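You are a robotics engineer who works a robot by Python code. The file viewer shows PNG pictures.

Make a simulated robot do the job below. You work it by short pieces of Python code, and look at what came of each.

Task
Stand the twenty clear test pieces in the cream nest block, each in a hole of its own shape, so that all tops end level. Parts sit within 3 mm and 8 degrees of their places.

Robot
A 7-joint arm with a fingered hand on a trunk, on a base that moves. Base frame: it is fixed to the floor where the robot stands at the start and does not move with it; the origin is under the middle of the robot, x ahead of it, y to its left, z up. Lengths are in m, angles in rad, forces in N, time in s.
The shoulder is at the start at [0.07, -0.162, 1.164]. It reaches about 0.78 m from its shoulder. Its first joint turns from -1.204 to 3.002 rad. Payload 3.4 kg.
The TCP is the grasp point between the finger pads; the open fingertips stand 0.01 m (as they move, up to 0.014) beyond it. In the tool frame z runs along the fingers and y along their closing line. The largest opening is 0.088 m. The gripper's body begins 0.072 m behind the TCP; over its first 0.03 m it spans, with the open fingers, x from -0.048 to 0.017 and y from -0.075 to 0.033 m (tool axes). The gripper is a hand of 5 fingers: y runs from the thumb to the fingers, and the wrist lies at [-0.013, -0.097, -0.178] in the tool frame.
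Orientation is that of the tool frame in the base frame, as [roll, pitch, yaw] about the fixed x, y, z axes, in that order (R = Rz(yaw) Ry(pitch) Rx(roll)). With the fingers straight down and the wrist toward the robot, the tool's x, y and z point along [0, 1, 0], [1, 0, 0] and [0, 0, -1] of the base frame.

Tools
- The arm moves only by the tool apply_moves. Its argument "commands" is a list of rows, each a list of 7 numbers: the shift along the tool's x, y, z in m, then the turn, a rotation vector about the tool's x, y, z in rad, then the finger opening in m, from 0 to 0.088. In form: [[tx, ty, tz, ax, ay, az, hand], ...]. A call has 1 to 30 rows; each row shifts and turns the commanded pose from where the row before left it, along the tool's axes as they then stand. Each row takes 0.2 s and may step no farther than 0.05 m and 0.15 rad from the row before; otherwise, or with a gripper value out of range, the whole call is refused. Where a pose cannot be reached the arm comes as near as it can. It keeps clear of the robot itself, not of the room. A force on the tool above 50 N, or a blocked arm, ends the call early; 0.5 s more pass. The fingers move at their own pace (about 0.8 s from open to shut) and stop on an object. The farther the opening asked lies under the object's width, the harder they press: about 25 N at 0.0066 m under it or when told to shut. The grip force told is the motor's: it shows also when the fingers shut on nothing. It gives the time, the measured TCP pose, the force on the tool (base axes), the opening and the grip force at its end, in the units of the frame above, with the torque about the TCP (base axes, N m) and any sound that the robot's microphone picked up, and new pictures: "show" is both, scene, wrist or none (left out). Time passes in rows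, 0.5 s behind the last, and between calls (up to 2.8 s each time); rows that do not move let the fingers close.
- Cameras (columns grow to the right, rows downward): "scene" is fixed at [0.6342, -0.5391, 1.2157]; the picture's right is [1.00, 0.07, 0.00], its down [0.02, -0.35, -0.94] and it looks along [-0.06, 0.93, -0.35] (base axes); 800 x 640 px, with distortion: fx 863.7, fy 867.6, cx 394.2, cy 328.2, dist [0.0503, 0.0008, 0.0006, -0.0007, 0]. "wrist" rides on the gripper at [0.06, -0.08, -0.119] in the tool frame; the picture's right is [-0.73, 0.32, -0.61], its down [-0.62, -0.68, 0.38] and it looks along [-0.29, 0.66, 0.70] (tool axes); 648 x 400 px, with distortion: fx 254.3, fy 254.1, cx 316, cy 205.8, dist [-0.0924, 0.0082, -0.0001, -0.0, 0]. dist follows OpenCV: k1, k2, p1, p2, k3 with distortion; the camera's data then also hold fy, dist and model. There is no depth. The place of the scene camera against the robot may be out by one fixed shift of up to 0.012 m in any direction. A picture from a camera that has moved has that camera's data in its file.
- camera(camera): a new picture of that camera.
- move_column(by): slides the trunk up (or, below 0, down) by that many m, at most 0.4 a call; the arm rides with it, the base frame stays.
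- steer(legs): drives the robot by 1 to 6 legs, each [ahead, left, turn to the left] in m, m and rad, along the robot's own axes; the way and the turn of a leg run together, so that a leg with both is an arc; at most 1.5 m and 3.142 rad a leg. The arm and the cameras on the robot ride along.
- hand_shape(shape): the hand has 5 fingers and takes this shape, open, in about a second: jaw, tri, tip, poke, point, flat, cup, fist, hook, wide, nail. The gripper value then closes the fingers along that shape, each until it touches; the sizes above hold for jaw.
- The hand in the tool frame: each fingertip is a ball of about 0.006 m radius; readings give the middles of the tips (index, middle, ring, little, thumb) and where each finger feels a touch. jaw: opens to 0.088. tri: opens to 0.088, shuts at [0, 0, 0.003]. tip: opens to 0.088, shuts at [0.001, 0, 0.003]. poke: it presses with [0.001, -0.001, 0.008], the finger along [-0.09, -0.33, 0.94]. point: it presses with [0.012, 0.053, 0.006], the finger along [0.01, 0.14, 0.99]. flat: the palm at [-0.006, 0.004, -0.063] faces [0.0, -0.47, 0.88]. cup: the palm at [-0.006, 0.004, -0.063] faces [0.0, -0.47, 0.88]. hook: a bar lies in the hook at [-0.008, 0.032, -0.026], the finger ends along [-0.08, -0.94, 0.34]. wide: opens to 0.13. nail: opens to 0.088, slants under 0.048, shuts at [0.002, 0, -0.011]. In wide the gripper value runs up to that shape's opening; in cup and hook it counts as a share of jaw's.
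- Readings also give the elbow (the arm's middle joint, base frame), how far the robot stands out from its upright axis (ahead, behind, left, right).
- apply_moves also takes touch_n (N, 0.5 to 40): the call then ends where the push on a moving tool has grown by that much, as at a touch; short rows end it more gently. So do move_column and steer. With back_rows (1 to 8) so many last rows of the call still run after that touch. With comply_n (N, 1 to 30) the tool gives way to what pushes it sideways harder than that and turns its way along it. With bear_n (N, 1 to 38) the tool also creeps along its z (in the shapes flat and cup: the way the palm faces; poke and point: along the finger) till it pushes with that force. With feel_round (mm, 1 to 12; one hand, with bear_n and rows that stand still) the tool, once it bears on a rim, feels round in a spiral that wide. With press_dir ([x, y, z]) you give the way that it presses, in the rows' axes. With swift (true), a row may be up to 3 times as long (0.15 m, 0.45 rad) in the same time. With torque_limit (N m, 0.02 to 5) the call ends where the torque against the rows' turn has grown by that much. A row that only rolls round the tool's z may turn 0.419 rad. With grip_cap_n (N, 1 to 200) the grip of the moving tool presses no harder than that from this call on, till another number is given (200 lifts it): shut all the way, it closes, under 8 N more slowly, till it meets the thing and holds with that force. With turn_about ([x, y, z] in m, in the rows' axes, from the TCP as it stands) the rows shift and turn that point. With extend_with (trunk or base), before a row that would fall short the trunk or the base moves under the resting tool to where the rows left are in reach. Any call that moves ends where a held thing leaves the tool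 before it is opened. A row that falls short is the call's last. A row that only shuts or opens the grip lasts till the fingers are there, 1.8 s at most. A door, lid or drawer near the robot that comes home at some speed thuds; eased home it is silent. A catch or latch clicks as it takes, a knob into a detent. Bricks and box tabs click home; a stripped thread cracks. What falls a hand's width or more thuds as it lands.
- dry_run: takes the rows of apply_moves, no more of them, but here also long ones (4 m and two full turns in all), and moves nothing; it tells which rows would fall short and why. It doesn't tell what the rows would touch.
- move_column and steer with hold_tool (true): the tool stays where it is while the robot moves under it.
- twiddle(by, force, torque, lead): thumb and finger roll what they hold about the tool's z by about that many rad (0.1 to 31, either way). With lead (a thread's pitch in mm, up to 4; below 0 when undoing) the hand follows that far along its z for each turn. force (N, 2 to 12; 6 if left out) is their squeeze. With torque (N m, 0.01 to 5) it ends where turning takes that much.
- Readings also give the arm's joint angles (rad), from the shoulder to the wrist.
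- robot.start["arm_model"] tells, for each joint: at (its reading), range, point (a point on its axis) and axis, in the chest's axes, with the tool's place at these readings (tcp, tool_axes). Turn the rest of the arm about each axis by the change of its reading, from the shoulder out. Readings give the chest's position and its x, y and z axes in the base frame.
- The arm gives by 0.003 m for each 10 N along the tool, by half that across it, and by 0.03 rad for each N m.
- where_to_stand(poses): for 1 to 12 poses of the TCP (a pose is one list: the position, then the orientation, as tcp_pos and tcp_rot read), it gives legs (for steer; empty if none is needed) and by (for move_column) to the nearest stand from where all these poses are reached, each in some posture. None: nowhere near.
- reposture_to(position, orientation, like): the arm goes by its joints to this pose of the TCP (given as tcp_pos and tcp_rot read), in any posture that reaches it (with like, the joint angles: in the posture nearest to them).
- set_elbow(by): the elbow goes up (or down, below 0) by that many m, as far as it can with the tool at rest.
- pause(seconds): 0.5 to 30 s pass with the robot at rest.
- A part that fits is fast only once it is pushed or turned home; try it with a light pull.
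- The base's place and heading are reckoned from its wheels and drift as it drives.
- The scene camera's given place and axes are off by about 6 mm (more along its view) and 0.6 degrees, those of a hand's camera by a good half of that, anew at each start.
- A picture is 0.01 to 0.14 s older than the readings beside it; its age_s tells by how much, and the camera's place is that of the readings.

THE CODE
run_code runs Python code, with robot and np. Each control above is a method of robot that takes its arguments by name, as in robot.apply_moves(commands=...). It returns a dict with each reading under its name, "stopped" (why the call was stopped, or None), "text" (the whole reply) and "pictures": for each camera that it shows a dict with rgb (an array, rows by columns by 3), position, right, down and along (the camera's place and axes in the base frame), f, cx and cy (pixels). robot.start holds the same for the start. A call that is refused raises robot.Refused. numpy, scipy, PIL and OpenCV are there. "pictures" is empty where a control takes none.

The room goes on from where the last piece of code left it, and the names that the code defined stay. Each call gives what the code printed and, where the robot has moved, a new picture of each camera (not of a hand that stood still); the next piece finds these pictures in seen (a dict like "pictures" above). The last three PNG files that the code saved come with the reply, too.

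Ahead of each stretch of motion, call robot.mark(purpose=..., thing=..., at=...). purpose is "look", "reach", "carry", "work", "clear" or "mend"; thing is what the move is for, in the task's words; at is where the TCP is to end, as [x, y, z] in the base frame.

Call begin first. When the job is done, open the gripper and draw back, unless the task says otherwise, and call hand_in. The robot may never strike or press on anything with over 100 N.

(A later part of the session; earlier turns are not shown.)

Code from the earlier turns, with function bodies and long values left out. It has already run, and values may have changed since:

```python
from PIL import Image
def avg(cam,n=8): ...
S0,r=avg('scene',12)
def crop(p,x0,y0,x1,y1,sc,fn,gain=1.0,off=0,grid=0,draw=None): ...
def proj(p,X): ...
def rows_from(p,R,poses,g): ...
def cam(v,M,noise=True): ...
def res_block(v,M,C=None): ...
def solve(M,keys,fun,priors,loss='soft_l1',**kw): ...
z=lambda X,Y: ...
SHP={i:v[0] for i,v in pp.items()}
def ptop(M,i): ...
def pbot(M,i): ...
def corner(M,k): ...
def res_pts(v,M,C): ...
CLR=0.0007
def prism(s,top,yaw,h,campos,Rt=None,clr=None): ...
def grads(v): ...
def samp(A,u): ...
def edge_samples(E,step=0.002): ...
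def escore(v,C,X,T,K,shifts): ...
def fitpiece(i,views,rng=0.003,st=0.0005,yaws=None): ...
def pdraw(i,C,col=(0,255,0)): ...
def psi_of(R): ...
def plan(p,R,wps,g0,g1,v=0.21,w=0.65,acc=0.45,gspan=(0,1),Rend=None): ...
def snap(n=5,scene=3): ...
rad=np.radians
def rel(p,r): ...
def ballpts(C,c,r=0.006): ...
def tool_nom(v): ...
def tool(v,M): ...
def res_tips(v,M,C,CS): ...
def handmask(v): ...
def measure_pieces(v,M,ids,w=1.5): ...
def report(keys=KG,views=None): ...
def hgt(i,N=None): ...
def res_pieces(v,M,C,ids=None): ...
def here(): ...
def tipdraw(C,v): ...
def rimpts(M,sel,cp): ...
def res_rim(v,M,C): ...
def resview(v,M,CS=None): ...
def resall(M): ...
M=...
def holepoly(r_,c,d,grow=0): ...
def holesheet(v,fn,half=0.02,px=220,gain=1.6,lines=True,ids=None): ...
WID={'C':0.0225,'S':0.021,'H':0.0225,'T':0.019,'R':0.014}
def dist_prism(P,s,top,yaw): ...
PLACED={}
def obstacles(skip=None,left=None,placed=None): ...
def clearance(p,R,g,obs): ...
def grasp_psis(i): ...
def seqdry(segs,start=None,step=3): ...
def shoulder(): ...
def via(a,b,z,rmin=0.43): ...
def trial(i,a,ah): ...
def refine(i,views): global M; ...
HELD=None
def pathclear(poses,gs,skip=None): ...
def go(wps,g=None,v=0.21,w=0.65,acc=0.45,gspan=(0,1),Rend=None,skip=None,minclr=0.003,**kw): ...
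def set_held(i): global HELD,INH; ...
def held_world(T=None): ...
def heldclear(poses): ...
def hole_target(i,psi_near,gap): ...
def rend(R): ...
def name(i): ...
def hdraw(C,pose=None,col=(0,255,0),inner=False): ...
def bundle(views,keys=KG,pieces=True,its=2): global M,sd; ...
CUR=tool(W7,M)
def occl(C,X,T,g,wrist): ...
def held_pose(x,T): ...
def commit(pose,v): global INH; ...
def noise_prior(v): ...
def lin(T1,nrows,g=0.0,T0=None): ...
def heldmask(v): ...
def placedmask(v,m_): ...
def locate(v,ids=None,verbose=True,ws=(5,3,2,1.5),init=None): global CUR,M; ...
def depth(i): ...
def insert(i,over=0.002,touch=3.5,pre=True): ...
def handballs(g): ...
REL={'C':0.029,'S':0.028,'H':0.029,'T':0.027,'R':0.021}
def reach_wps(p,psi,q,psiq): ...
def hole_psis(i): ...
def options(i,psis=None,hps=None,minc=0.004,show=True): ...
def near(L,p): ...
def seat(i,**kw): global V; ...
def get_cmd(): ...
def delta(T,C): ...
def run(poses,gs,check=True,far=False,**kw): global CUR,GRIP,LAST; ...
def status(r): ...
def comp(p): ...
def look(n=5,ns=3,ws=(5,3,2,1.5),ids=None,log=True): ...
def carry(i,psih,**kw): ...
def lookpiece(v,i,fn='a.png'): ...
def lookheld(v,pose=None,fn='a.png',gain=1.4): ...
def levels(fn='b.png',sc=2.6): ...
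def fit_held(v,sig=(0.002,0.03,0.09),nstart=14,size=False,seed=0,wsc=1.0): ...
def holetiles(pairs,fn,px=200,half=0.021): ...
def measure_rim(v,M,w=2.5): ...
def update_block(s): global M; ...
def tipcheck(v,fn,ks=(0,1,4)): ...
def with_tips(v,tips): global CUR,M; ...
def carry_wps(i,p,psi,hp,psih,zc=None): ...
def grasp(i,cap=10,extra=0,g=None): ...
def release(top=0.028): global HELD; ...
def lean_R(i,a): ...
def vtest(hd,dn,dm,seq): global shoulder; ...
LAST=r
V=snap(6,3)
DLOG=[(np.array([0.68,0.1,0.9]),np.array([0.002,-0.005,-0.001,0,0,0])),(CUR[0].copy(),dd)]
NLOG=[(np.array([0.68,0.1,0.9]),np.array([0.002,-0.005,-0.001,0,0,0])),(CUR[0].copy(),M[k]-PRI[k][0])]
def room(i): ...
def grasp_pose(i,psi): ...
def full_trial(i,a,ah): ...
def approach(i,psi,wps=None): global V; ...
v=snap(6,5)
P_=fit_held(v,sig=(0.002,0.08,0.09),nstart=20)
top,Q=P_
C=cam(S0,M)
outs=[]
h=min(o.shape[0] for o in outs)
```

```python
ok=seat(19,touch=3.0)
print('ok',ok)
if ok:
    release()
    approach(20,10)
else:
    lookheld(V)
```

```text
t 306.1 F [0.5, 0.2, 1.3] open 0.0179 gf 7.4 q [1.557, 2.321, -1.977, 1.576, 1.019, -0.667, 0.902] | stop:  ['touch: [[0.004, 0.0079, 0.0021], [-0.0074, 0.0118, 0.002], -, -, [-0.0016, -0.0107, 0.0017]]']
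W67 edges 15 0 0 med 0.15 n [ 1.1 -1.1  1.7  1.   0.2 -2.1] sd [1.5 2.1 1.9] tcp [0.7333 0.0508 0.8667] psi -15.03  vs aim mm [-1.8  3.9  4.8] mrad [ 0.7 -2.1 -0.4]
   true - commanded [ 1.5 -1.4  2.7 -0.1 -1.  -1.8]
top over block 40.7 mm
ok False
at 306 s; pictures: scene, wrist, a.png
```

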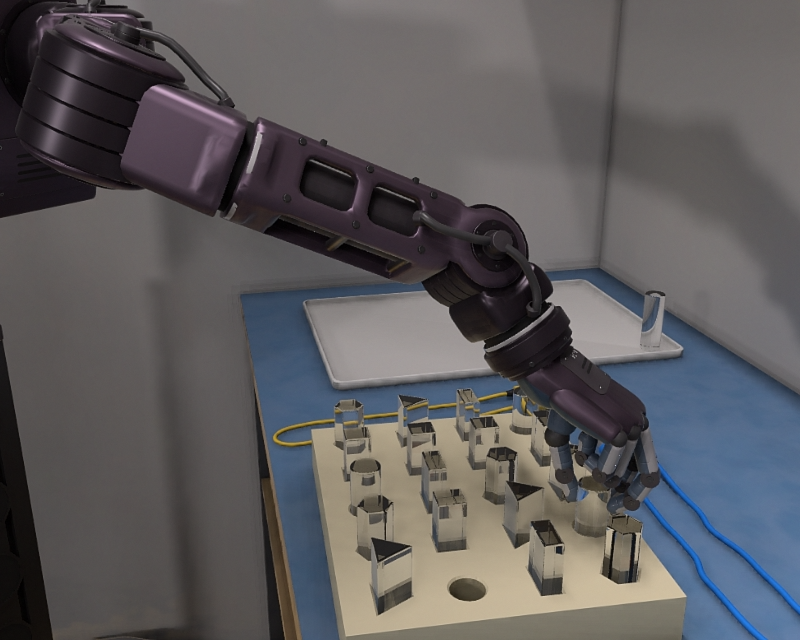

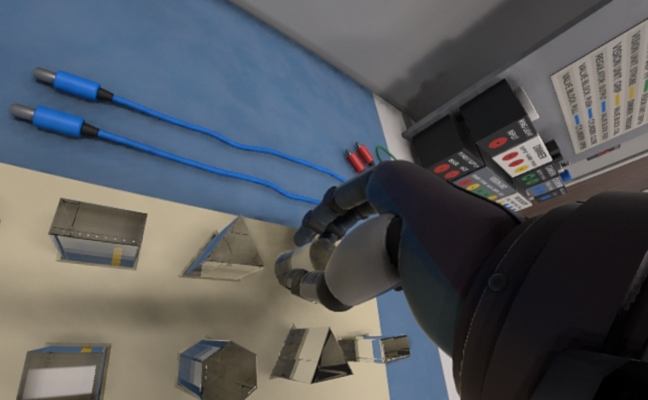

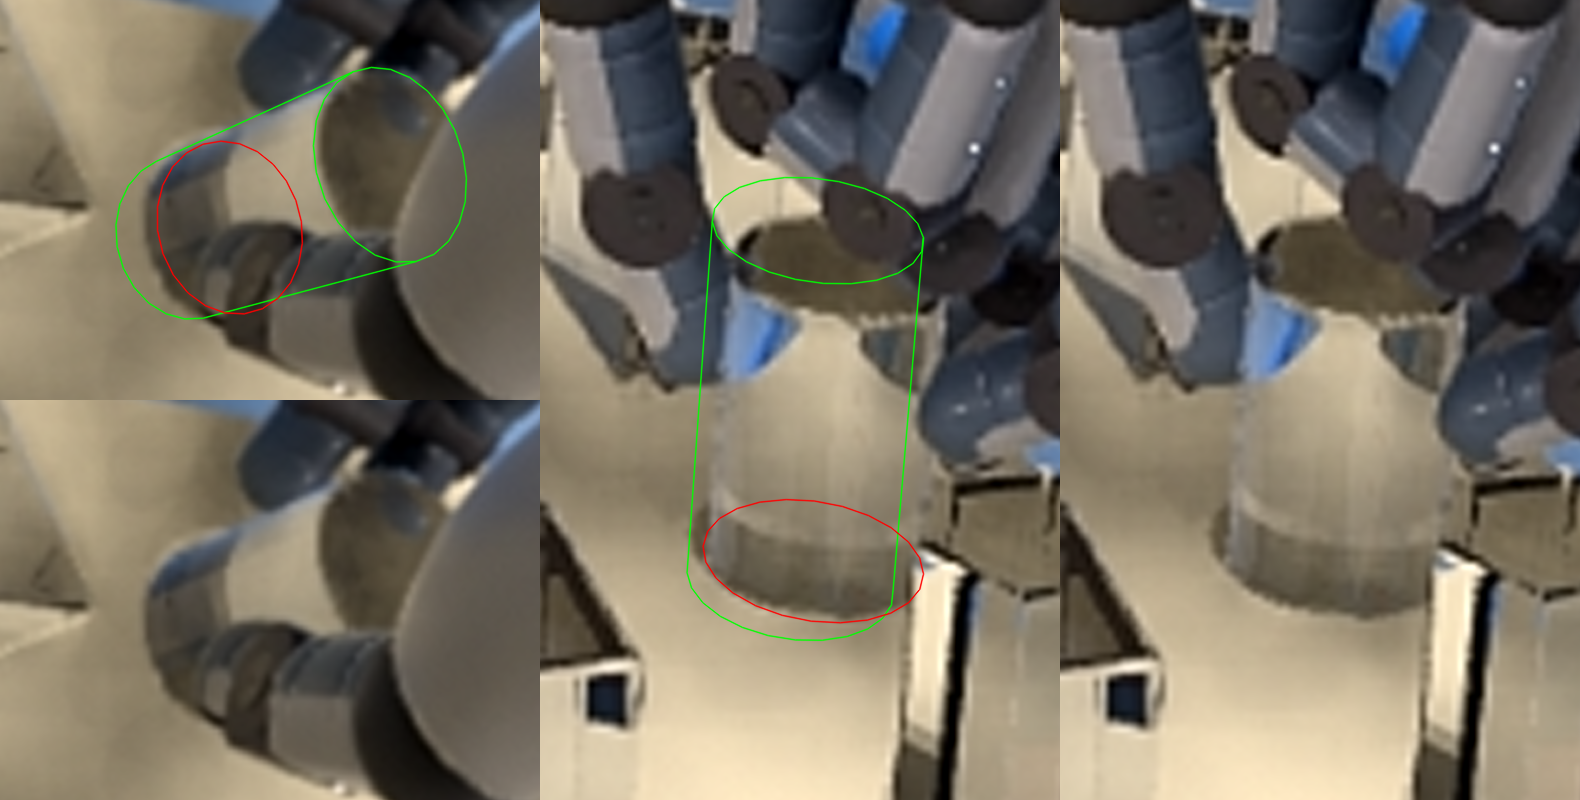

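```python
S_,_=avg('scene',5);C=cam(S0,M)
u=proj(C,holepoly(3,3,-0.038,-CLR));c=u.mean(0)
o1=crop(S_,c[0]-45,c[1]-30,c[0]+45,c[1]+65,8,None,1.4,10,0,[(u,(0,255,0),True)])
o2=crop(S_,c[0]-45,c[1]-30,c[0]+45,c[1]+65,8,None,1.4,10,0)
Image.fromarray(np.hstack([o1,o2])).save('b.png')
print(LAST['text'])
```

```text
clock: 306.1
tcp_pos: [0.7338, 0.0519, 0.8656]
tcp_rot: [-3.141, 0.019, 1.31]
contact_force: [0.5, 0.2, 1.3]
moment: [0.0, 0.01, 0.02]
opening: 0.0179
grasp_force: 7.4
shape: tri
fingertips: [[0.0072, 0.0113, 0.0017], [-0.008, 0.0164, 0.002], [-0.0211, -0.0041, -0.0552], [-0.0315, -0.005, -0.0589], [-0.0002, -0.0161, 0.0016]]
touch: [[0.004, 0.0079, 0.0021], [-0.0074, 0.0118, 0.002], -, -, [-0.0016, -0.0107, 0.0017]]
joint angles: [1.557, 2.321, -1.977, 1.576, 1.019, -0.667, 0.902]
elbow: [0.3988, 0.0319, 1.1509]
joints allow a turn about the tool's z of: [1.745, -0.175]
trunk travel left (down, up): [-0.647, 0.293]
robot x, y, heading: [0.1095, 0.3407, 1.032]
stands out: [0.261, 0.261, 0.261, 0.733]
chest position: [0.1131, 0.3376, 1.1586]
chest axes: [[0.5093, 0.8606, 0.0011], [-0.8606, 0.5093, 0.0024], [0.0015, -0.0022, 1.0]]
at 306 s; pictures: b.png
```

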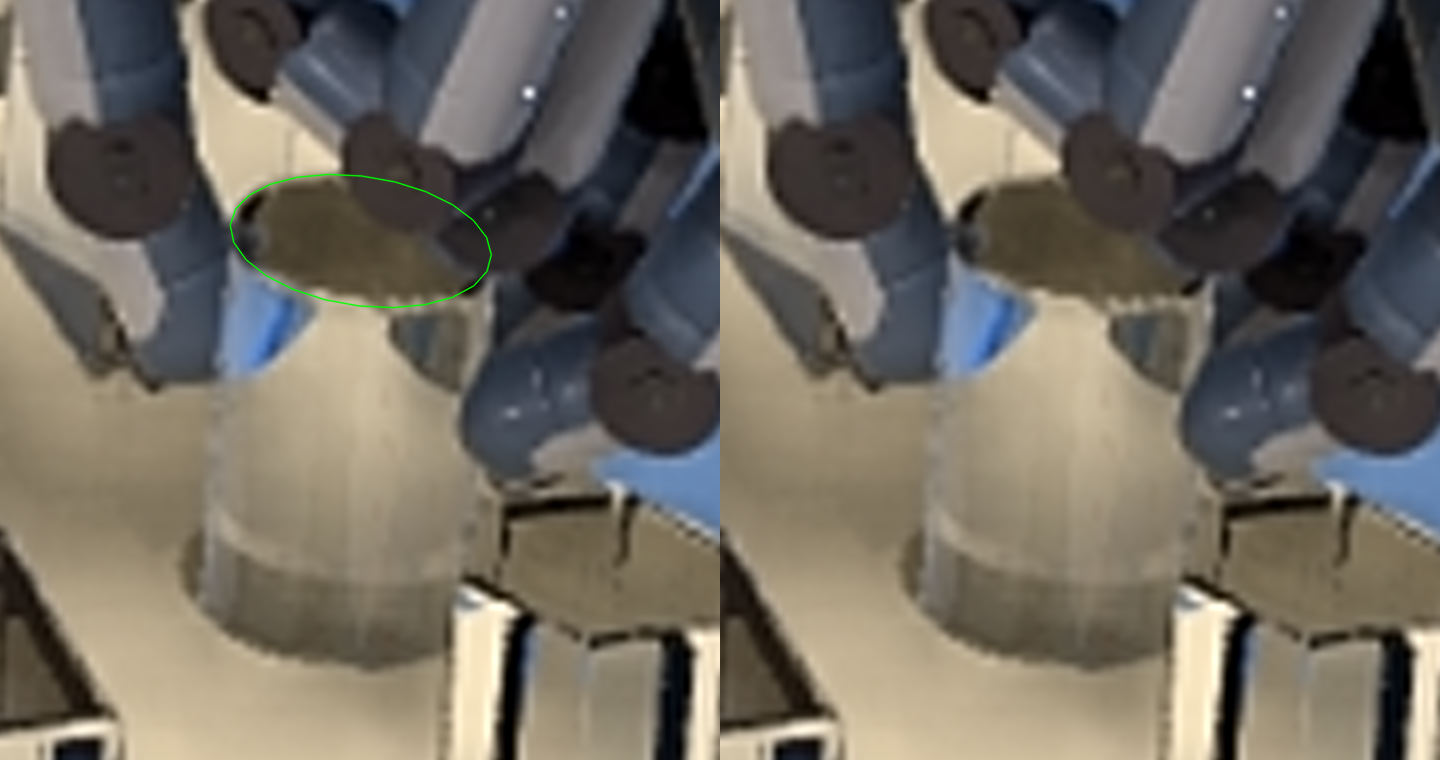

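```python
NLOG.pop();DLOG.pop()
release()
approach(20,10)
```

```text
clearance at release (np.float64(0.016677641335613697), 13)
t 307.9 F [-0.2, -0.6, -0.5] open 0.0281 gf 0.1 q [1.492, 2.347, -1.868, 1.623, 1.086, -0.724, 0.86] | stop:  []
rows 14 clearance 15.8 mm 20
t 311.8 F [-0.4, 0.6, -1.0] open 0.0372 gf 0.1 q [1.47, 1.162, -1.791, 1.019, 1.155, -0.843, 0.981] | stop:  []
W68 edges 0 40 48 med 0.25 n [ 4.5  2.4 -1.1  2.3 -3.2 -0.3] sd [0.8 0.7 1. ] tcp [0.8784 0.5124 0.8931] psi 10.11  vs aim mm [ 1.2  0.5 -0. ] mrad [2.1 1.6 1.8]
   true - commanded [ 4.9  1.9 -1.1  2.  -3.5 -0.7]
piece 20 [0.8773 0.5111] yaw -2.2 change [-0.  -0.1  0.4] sd [0.1 0.1 4.8]
block 88 edges, change mm/mrad [ 0.03 -0.03 -0.13 -0.  ] med 0.09
at 312 s; pictures: scene, wrist, a.png
```

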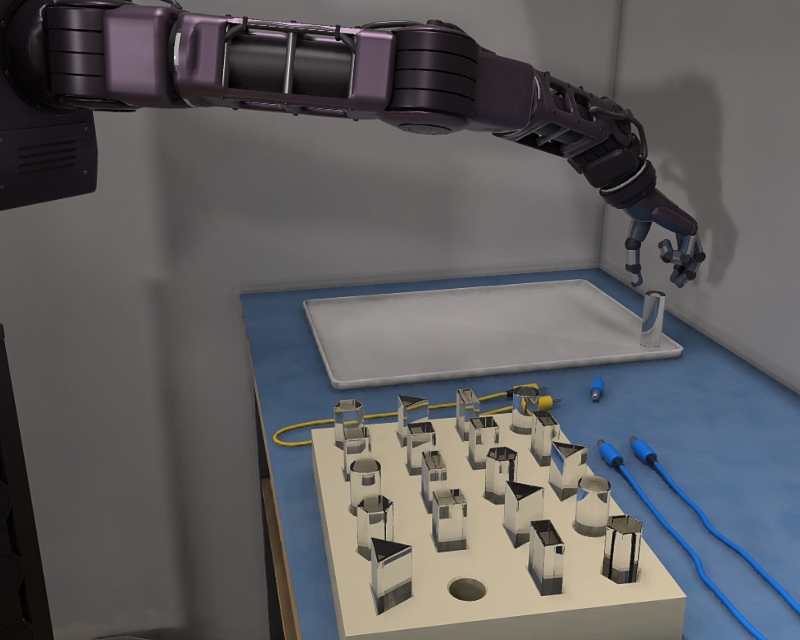

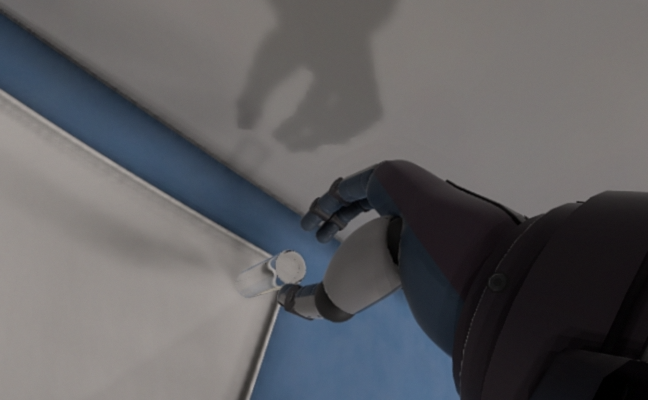

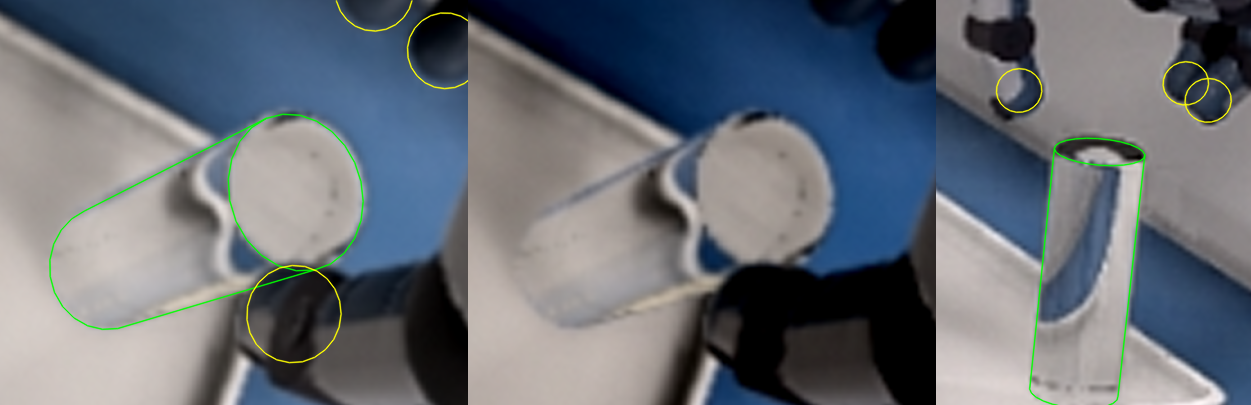

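```python
full_trial(20,10,-25)
grasp(20,cap=8,extra=1)
carry(20,-25,grip_cap_n=9)
room(20)
```

```text
20 10 -25 17 ok  clear grasp (1, None) hole (np.float64(0.015315677522239484), 1)
clear (1, None) own 7.6
t 314.6 F [-0.3, -0.2, 1.2] open 0.0181 gf 5.8 q [1.389, 1.131, -1.791, 0.97, 1.155, -0.771, 1.007] | stop:  ['touch: [[0.0053, 0.0089, 0.0037], [-0.005, 0.0113, 0.0032], -, -, [0.0001, -0.0135, 0.0017]]']
rows 20 clear hand 35.1 piece 23.5 10 5
t 320.0 F [-0.6, 0.7, -0.7] open 0.0157 gf 8.6 q [1.08, 2.522, -2.046, 1.712, 1.112, -0.302, 1.166] | stop:  ['touch: [[0.0041, 0.0094, 0.0037], [-0.0062, 0.0112, 0.0041], -, -, [0.0004, -0.0131, 0.0035]]']
W69 edges 30 0 0 med 0.27 n [ 0.4 -8.1 -0.5 -1.8 -2.1 -2.6] sd [0.7 0.7 0.4] tcp [ 0.638  -0.0402  0.9097] psi -24.90  vs aim mm [-1.3 -2.3  1.4] mrad [2.7 2.8 1.4]
   true - commanded [ 0.7 -6.6 -0.2  1.8  3.2 -0.2]
  fit -730.8 shift [-1.1 -0.1 -0.7] turn [0.8 0.5 0. ]  foot [-3.1 -1.5  9.7]
  fit -730.4 shift [-1.1 -0.1 -0.7] turn [ 0.7  0.5 -0. ]  foot [-3.1 -1.5  9.7]
  fit -727.3 shift [-1.1 -0.1 -0.7] turn [ 0.7  0.5 -0. ]  foot [-3.  -1.5  9.7]
in hand [-1.4 -0.8 -8.8] tilt in hand deg [-0.5  0.8] | foot - hole mm [-3.1 -1.5  9.7] tilt deg [ 0.7 -0.9] yaw err -50.8
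room held (np.float64(0.01878563990775215), 1) at release (np.float64(0.014862989499505206), 1)
at 320 s; pictures: scene, wrist, a.png
```

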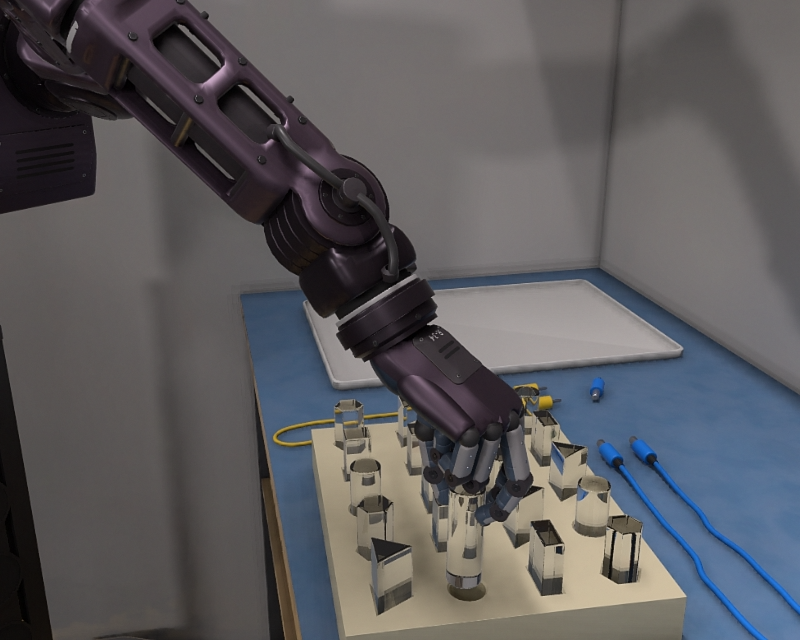

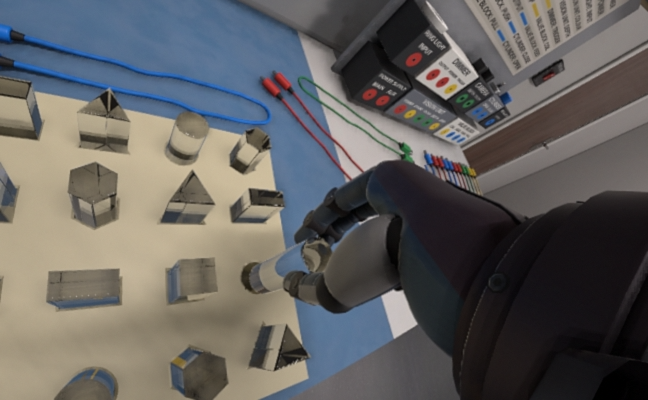

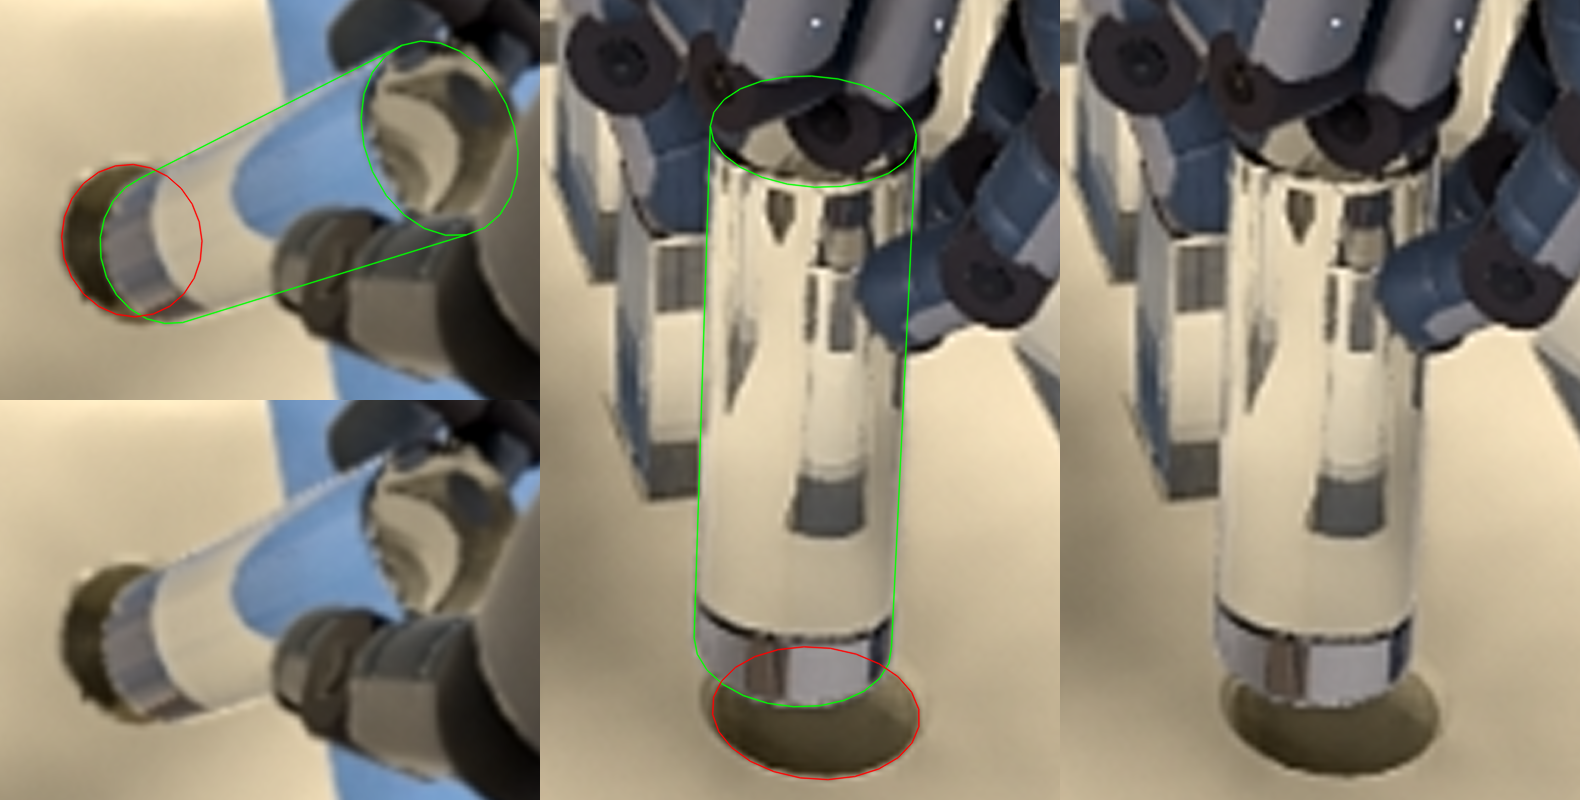

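```python
ok=seat(20,touch=3.2)
print('ok',ok)
S_,_=avg('scene',5);C=cam(S0,M)
u=proj(C,holepoly(4,1,-0.038,-CLR));c=u.mean(0)
o1=crop(S_,c[0]-45,c[1]-30,c[0]+45,c[1]+65,8,None,1.4,10,0,[(u,(0,255,0),True)])
o2=crop(S_,c[0]-45,c[1]-30,c[0]+45,c[1]+65,8,None,1.4,10,0)
Image.fromarray(np.hstack([o1,o2])).save('b.png')
```

```text
t 322.9 F [-0.1, -0.5, -0.2] open 0.0166 gf 9.4 q [1.279, 2.505, -2.126, 1.681, 0.862, -0.384, 1.283] | stop: stopped in row 10: the force on the tool changed by as much  ['touch: [[0.005, 0.0092, 0.0035], [-0.0056, 0.0107, 0.0026], -, -, [-0.0008, -0.0124, 0.0019]]']
W70 edges 12 0 0 med 0.14 n [ 2.3 -4.9 -1.4  0.5  0.  -1. ] sd [0.9 0.9 0.6] tcp [ 0.6402 -0.0369  0.8654] psi -24.91  vs aim mm [-0.1  0.9  1.2] mrad [-0.1  1.9  1.2]
top over block 37.3 mm
ok True
at 323 s; pictures: scene, wrist, b.png
```

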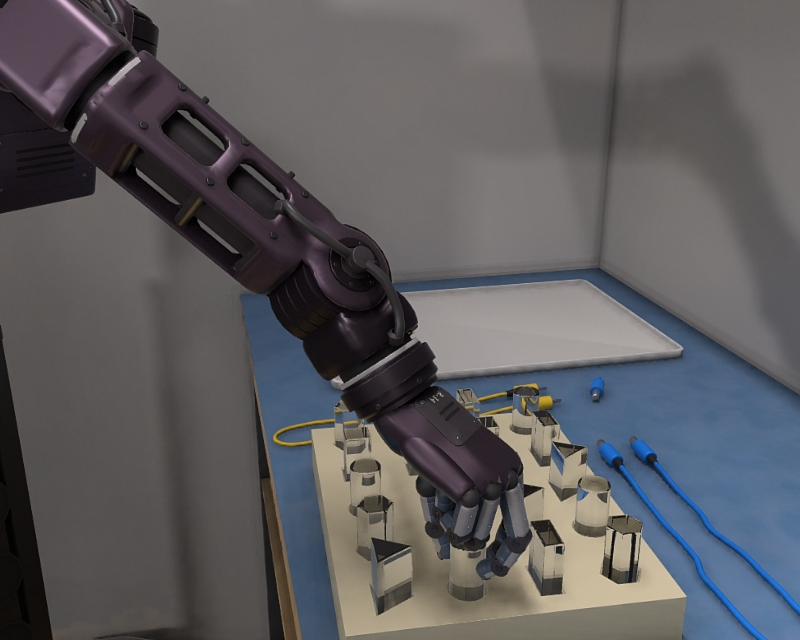

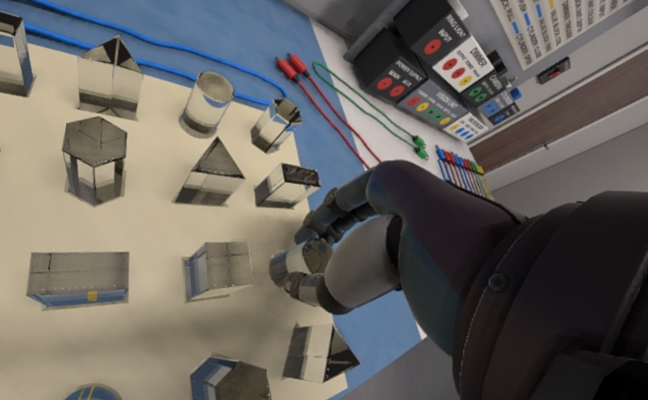

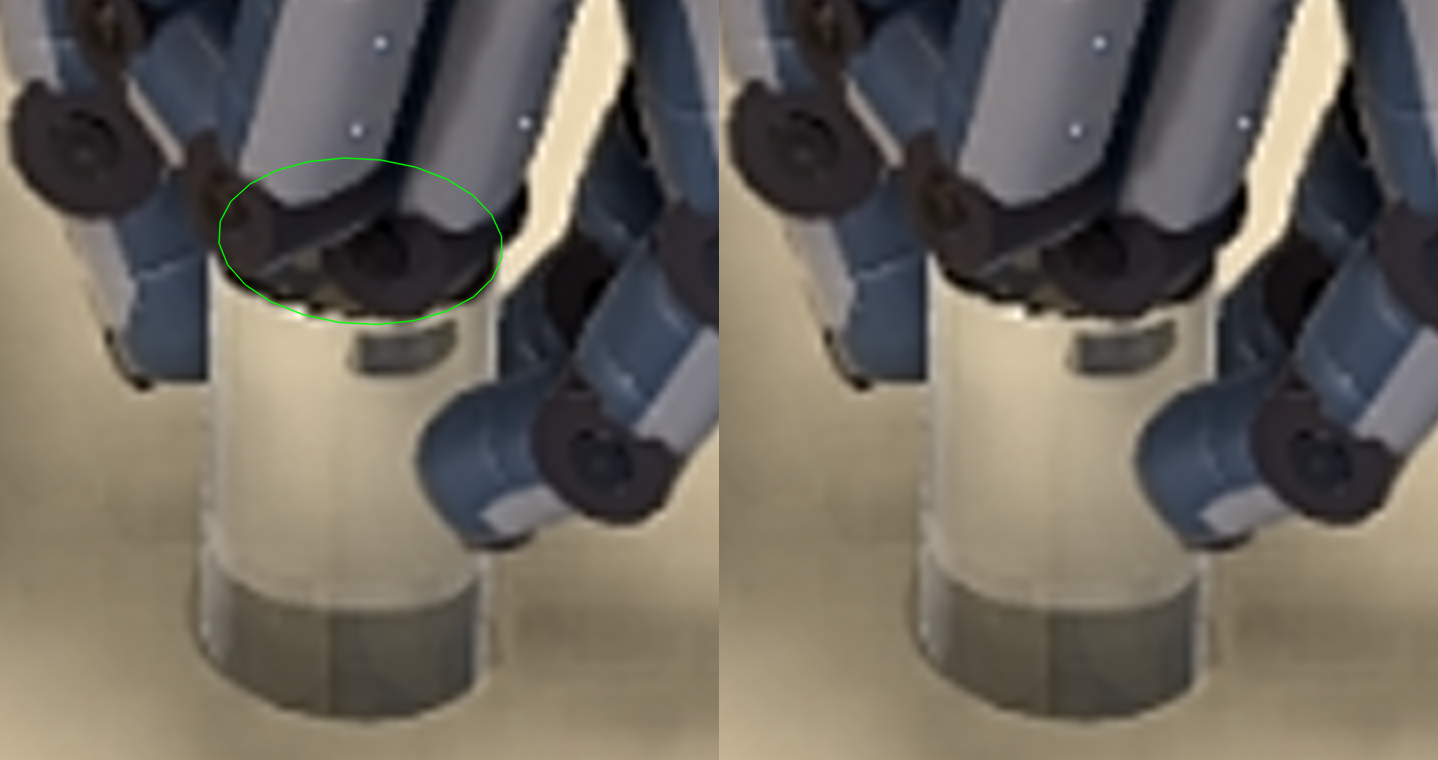

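```python
i=HELD;p,R=CUR;g=REL[SHP[i]];ps=psi_of(R)
up=[(p,R)]+[(p+[0,0,dz],R) for dz in (0.004,0.016,0.032)]
end=np.array([0.60,0.10,1.04])
p2,g2=plan(*up[-1],[(p+[0,0,0.11],ps),(end,rad(-10))],g,0.06,gspan=(0.25,1))
poses=up+p2;gs=[g]*len(up)+list(g2)
print(len(poses),clearance(p,R,g,obstacles(i)),pathclear(poses,np.array(gs),i))
t=robot.dry_run(commands=rows_from(*CUR,poses,gs))['text'];print(t)
if t.startswith('every'):
    robot.mark(purpose='clear',thing=name(i),at=[float(x) for x in end])
    run(poses,gs);PLACED[i]=True;HELD=None
    S_=levels('b.png',3.6);print(len(PLACED))
```

```text
11 (np.float64(0.014496055107558563), 1) (np.float64(0.014496055107558563), 1)
would fall short: row 8, 9, 10, 11 (row 8: joint 2 at its end (1 is at the shoulder); short by 0.037 m and 0.052 rad; another posture of the arm reaches the last pose; with extend_with the robot looks for a place from which the rows are in reach)
fingertips at the last pose, as now bent (base frame): [[0.612, 0.111, 1.037], [0.611, 0.096, 1.038], [0.591, 0.086, 1.095], [0.588, 0.076, 1.099], [0.582, 0.108, 1.038]]
at 323 s; pictures: scene, wrist
```

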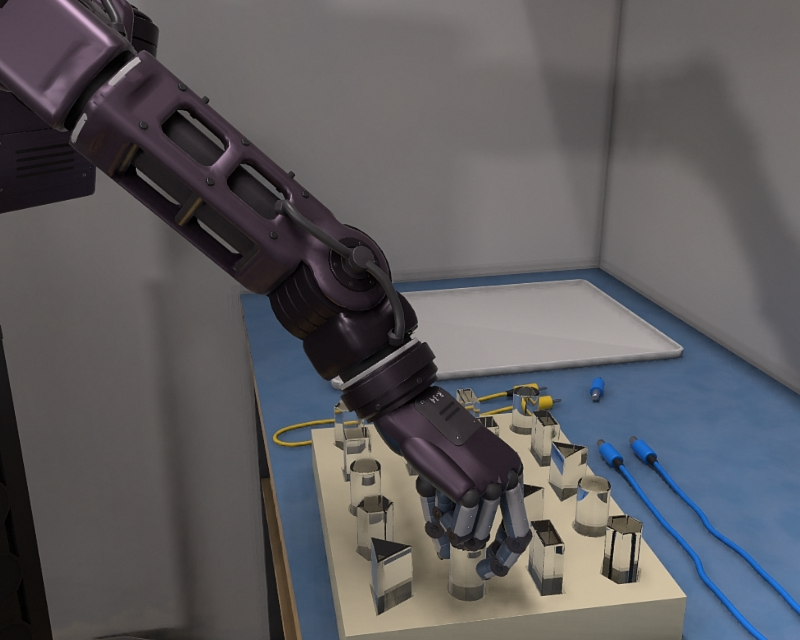

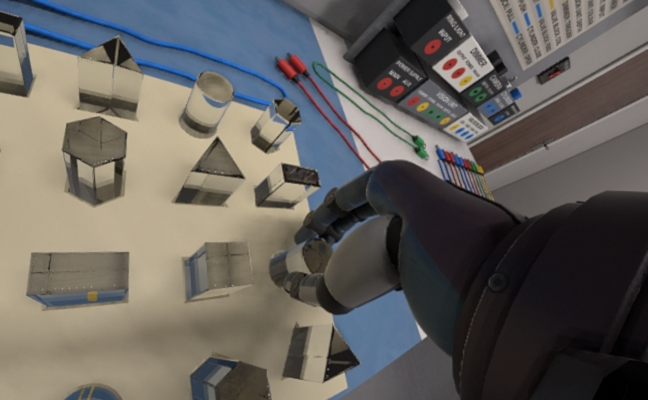

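```python
found=None
for end,pe in (((0.64,0.20,1.02),10),((0.66,0.20,1.02),10),((0.66,0.26,1.01),15),((0.69,0.16,1.02),0),((0.68,0.30,1.0),20)):
    end=np.array(end)
    p2,g2=plan(*up[-1],[(p+[0.005,0.005,0.10],ps),(end,rad(pe))],g,0.07,gspan=(0.25,1))
    poses=up+p2;gs=[g]*len(up)+list(g2)
    t=robot.dry_run(commands=rows_from(*CUR,poses,gs))['text'];print(end,pe,len(poses),t[:110],pathclear(poses,np.array(gs),i))
    if t.startswith('every'): found=1;break
if found:
    robot.mark(purpose='clear',thing=name(i),at=[float(x) for x in end])
    run(poses,gs);PLACED[i]=True;HELD=None
    S_=levels('b.png',3.6);print(len(PLACED))
```

```text
[0.64 0.2  1.02] 10 13 would fall short: row 10, 11, 12 (row 10: joint 2, 7 at its end (1 is at the shoulder); short by 0.039 m and 0 (np.float64(0.014496055107558563), 1)
[0.66 0.2  1.02] 10 13 would fall short: row 10, 11, 12 (row 10: joint 2 at its end (1 is at the shoulder); short by 0.026 m and 0.07 (np.float64(0.014496055107558563), 1)
[0.66 0.26 1.01] 15 14 every row is in reach
fingertips at the last pose, as now bent (base frame): [[0.668, 0.276, 1.006], [0.674, 0 (np.float64(0.014496055107558563), 1)
t 326.8 F [0.1, 0.1, -0.4] open 0.0708 gf 0.0 q [0.48, 2.505, -1.271, 2.274, 0.929, -0.316, 1.478] | stop:  []
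20
at 327 s; pictures: scene, wrist, b.png
```

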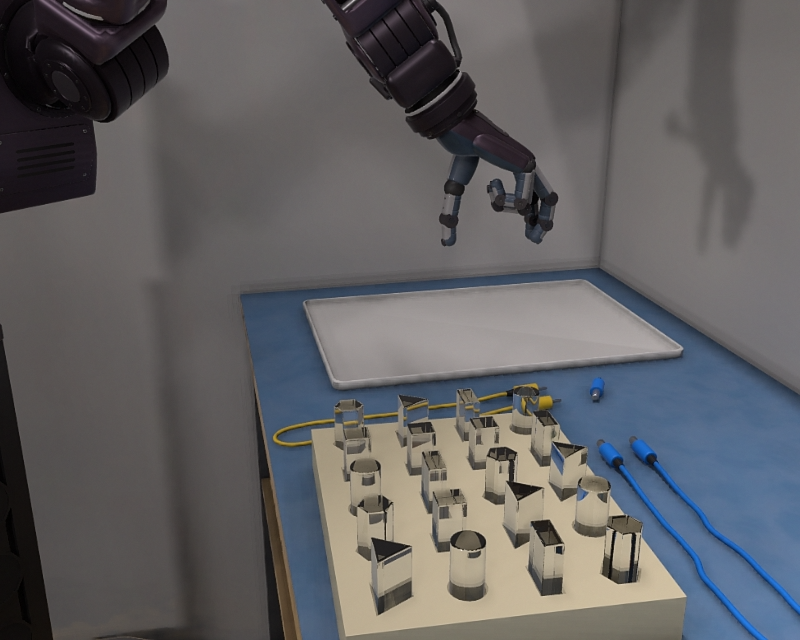

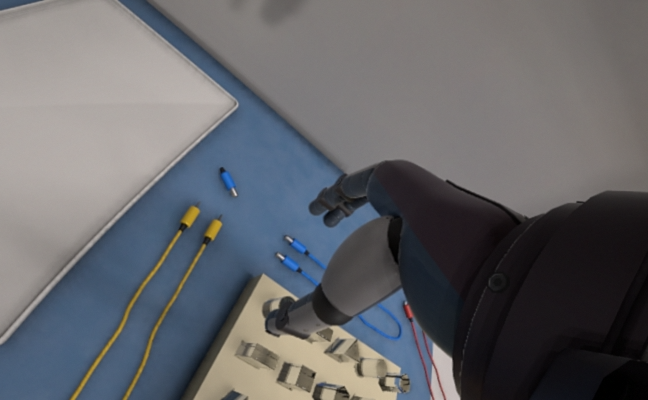

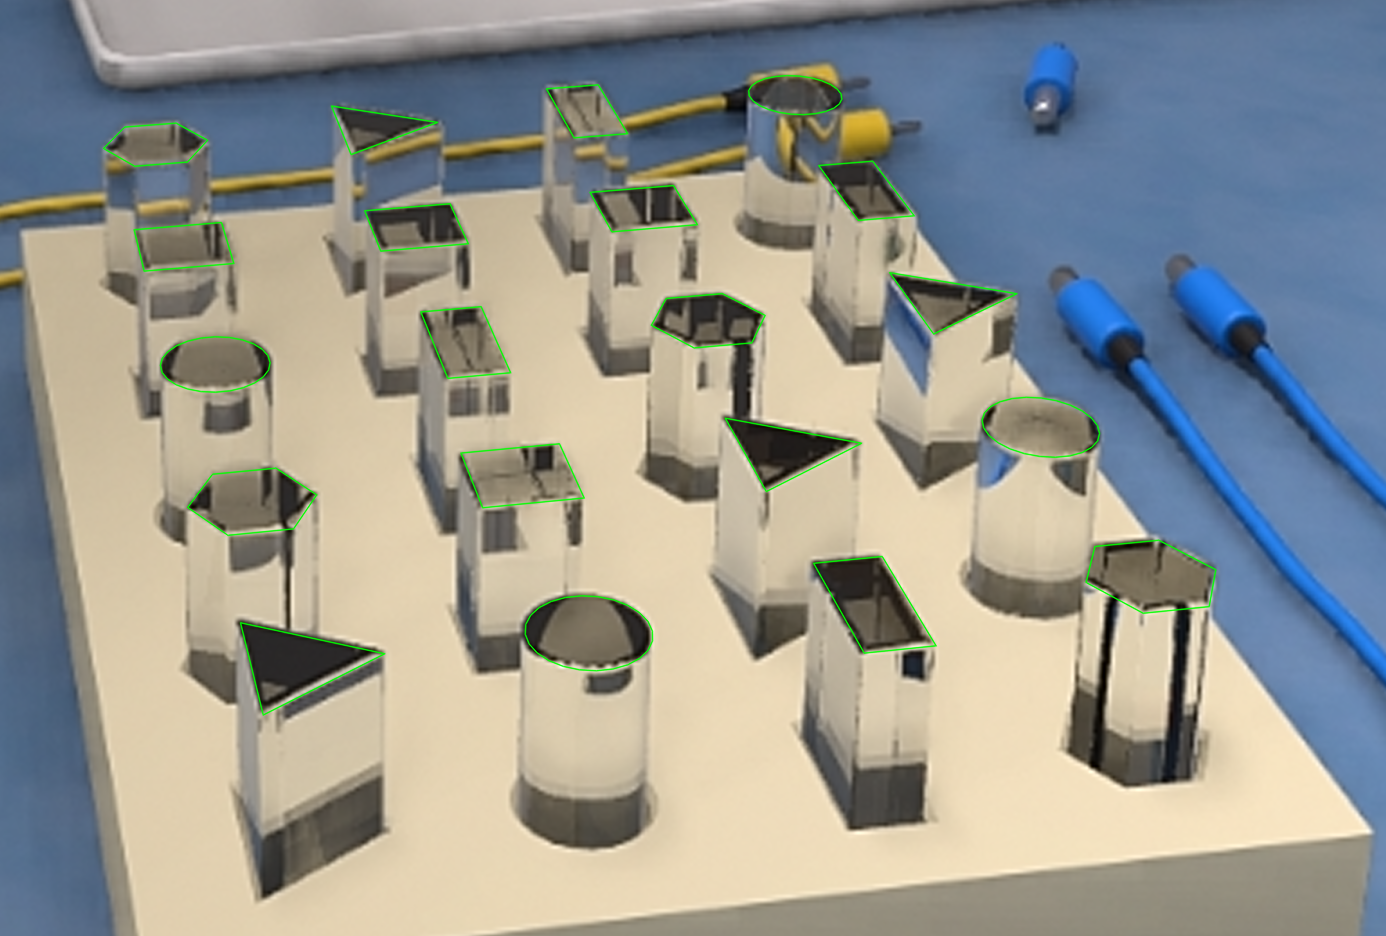

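Request:
hand_in()

```text
Handed in.
```

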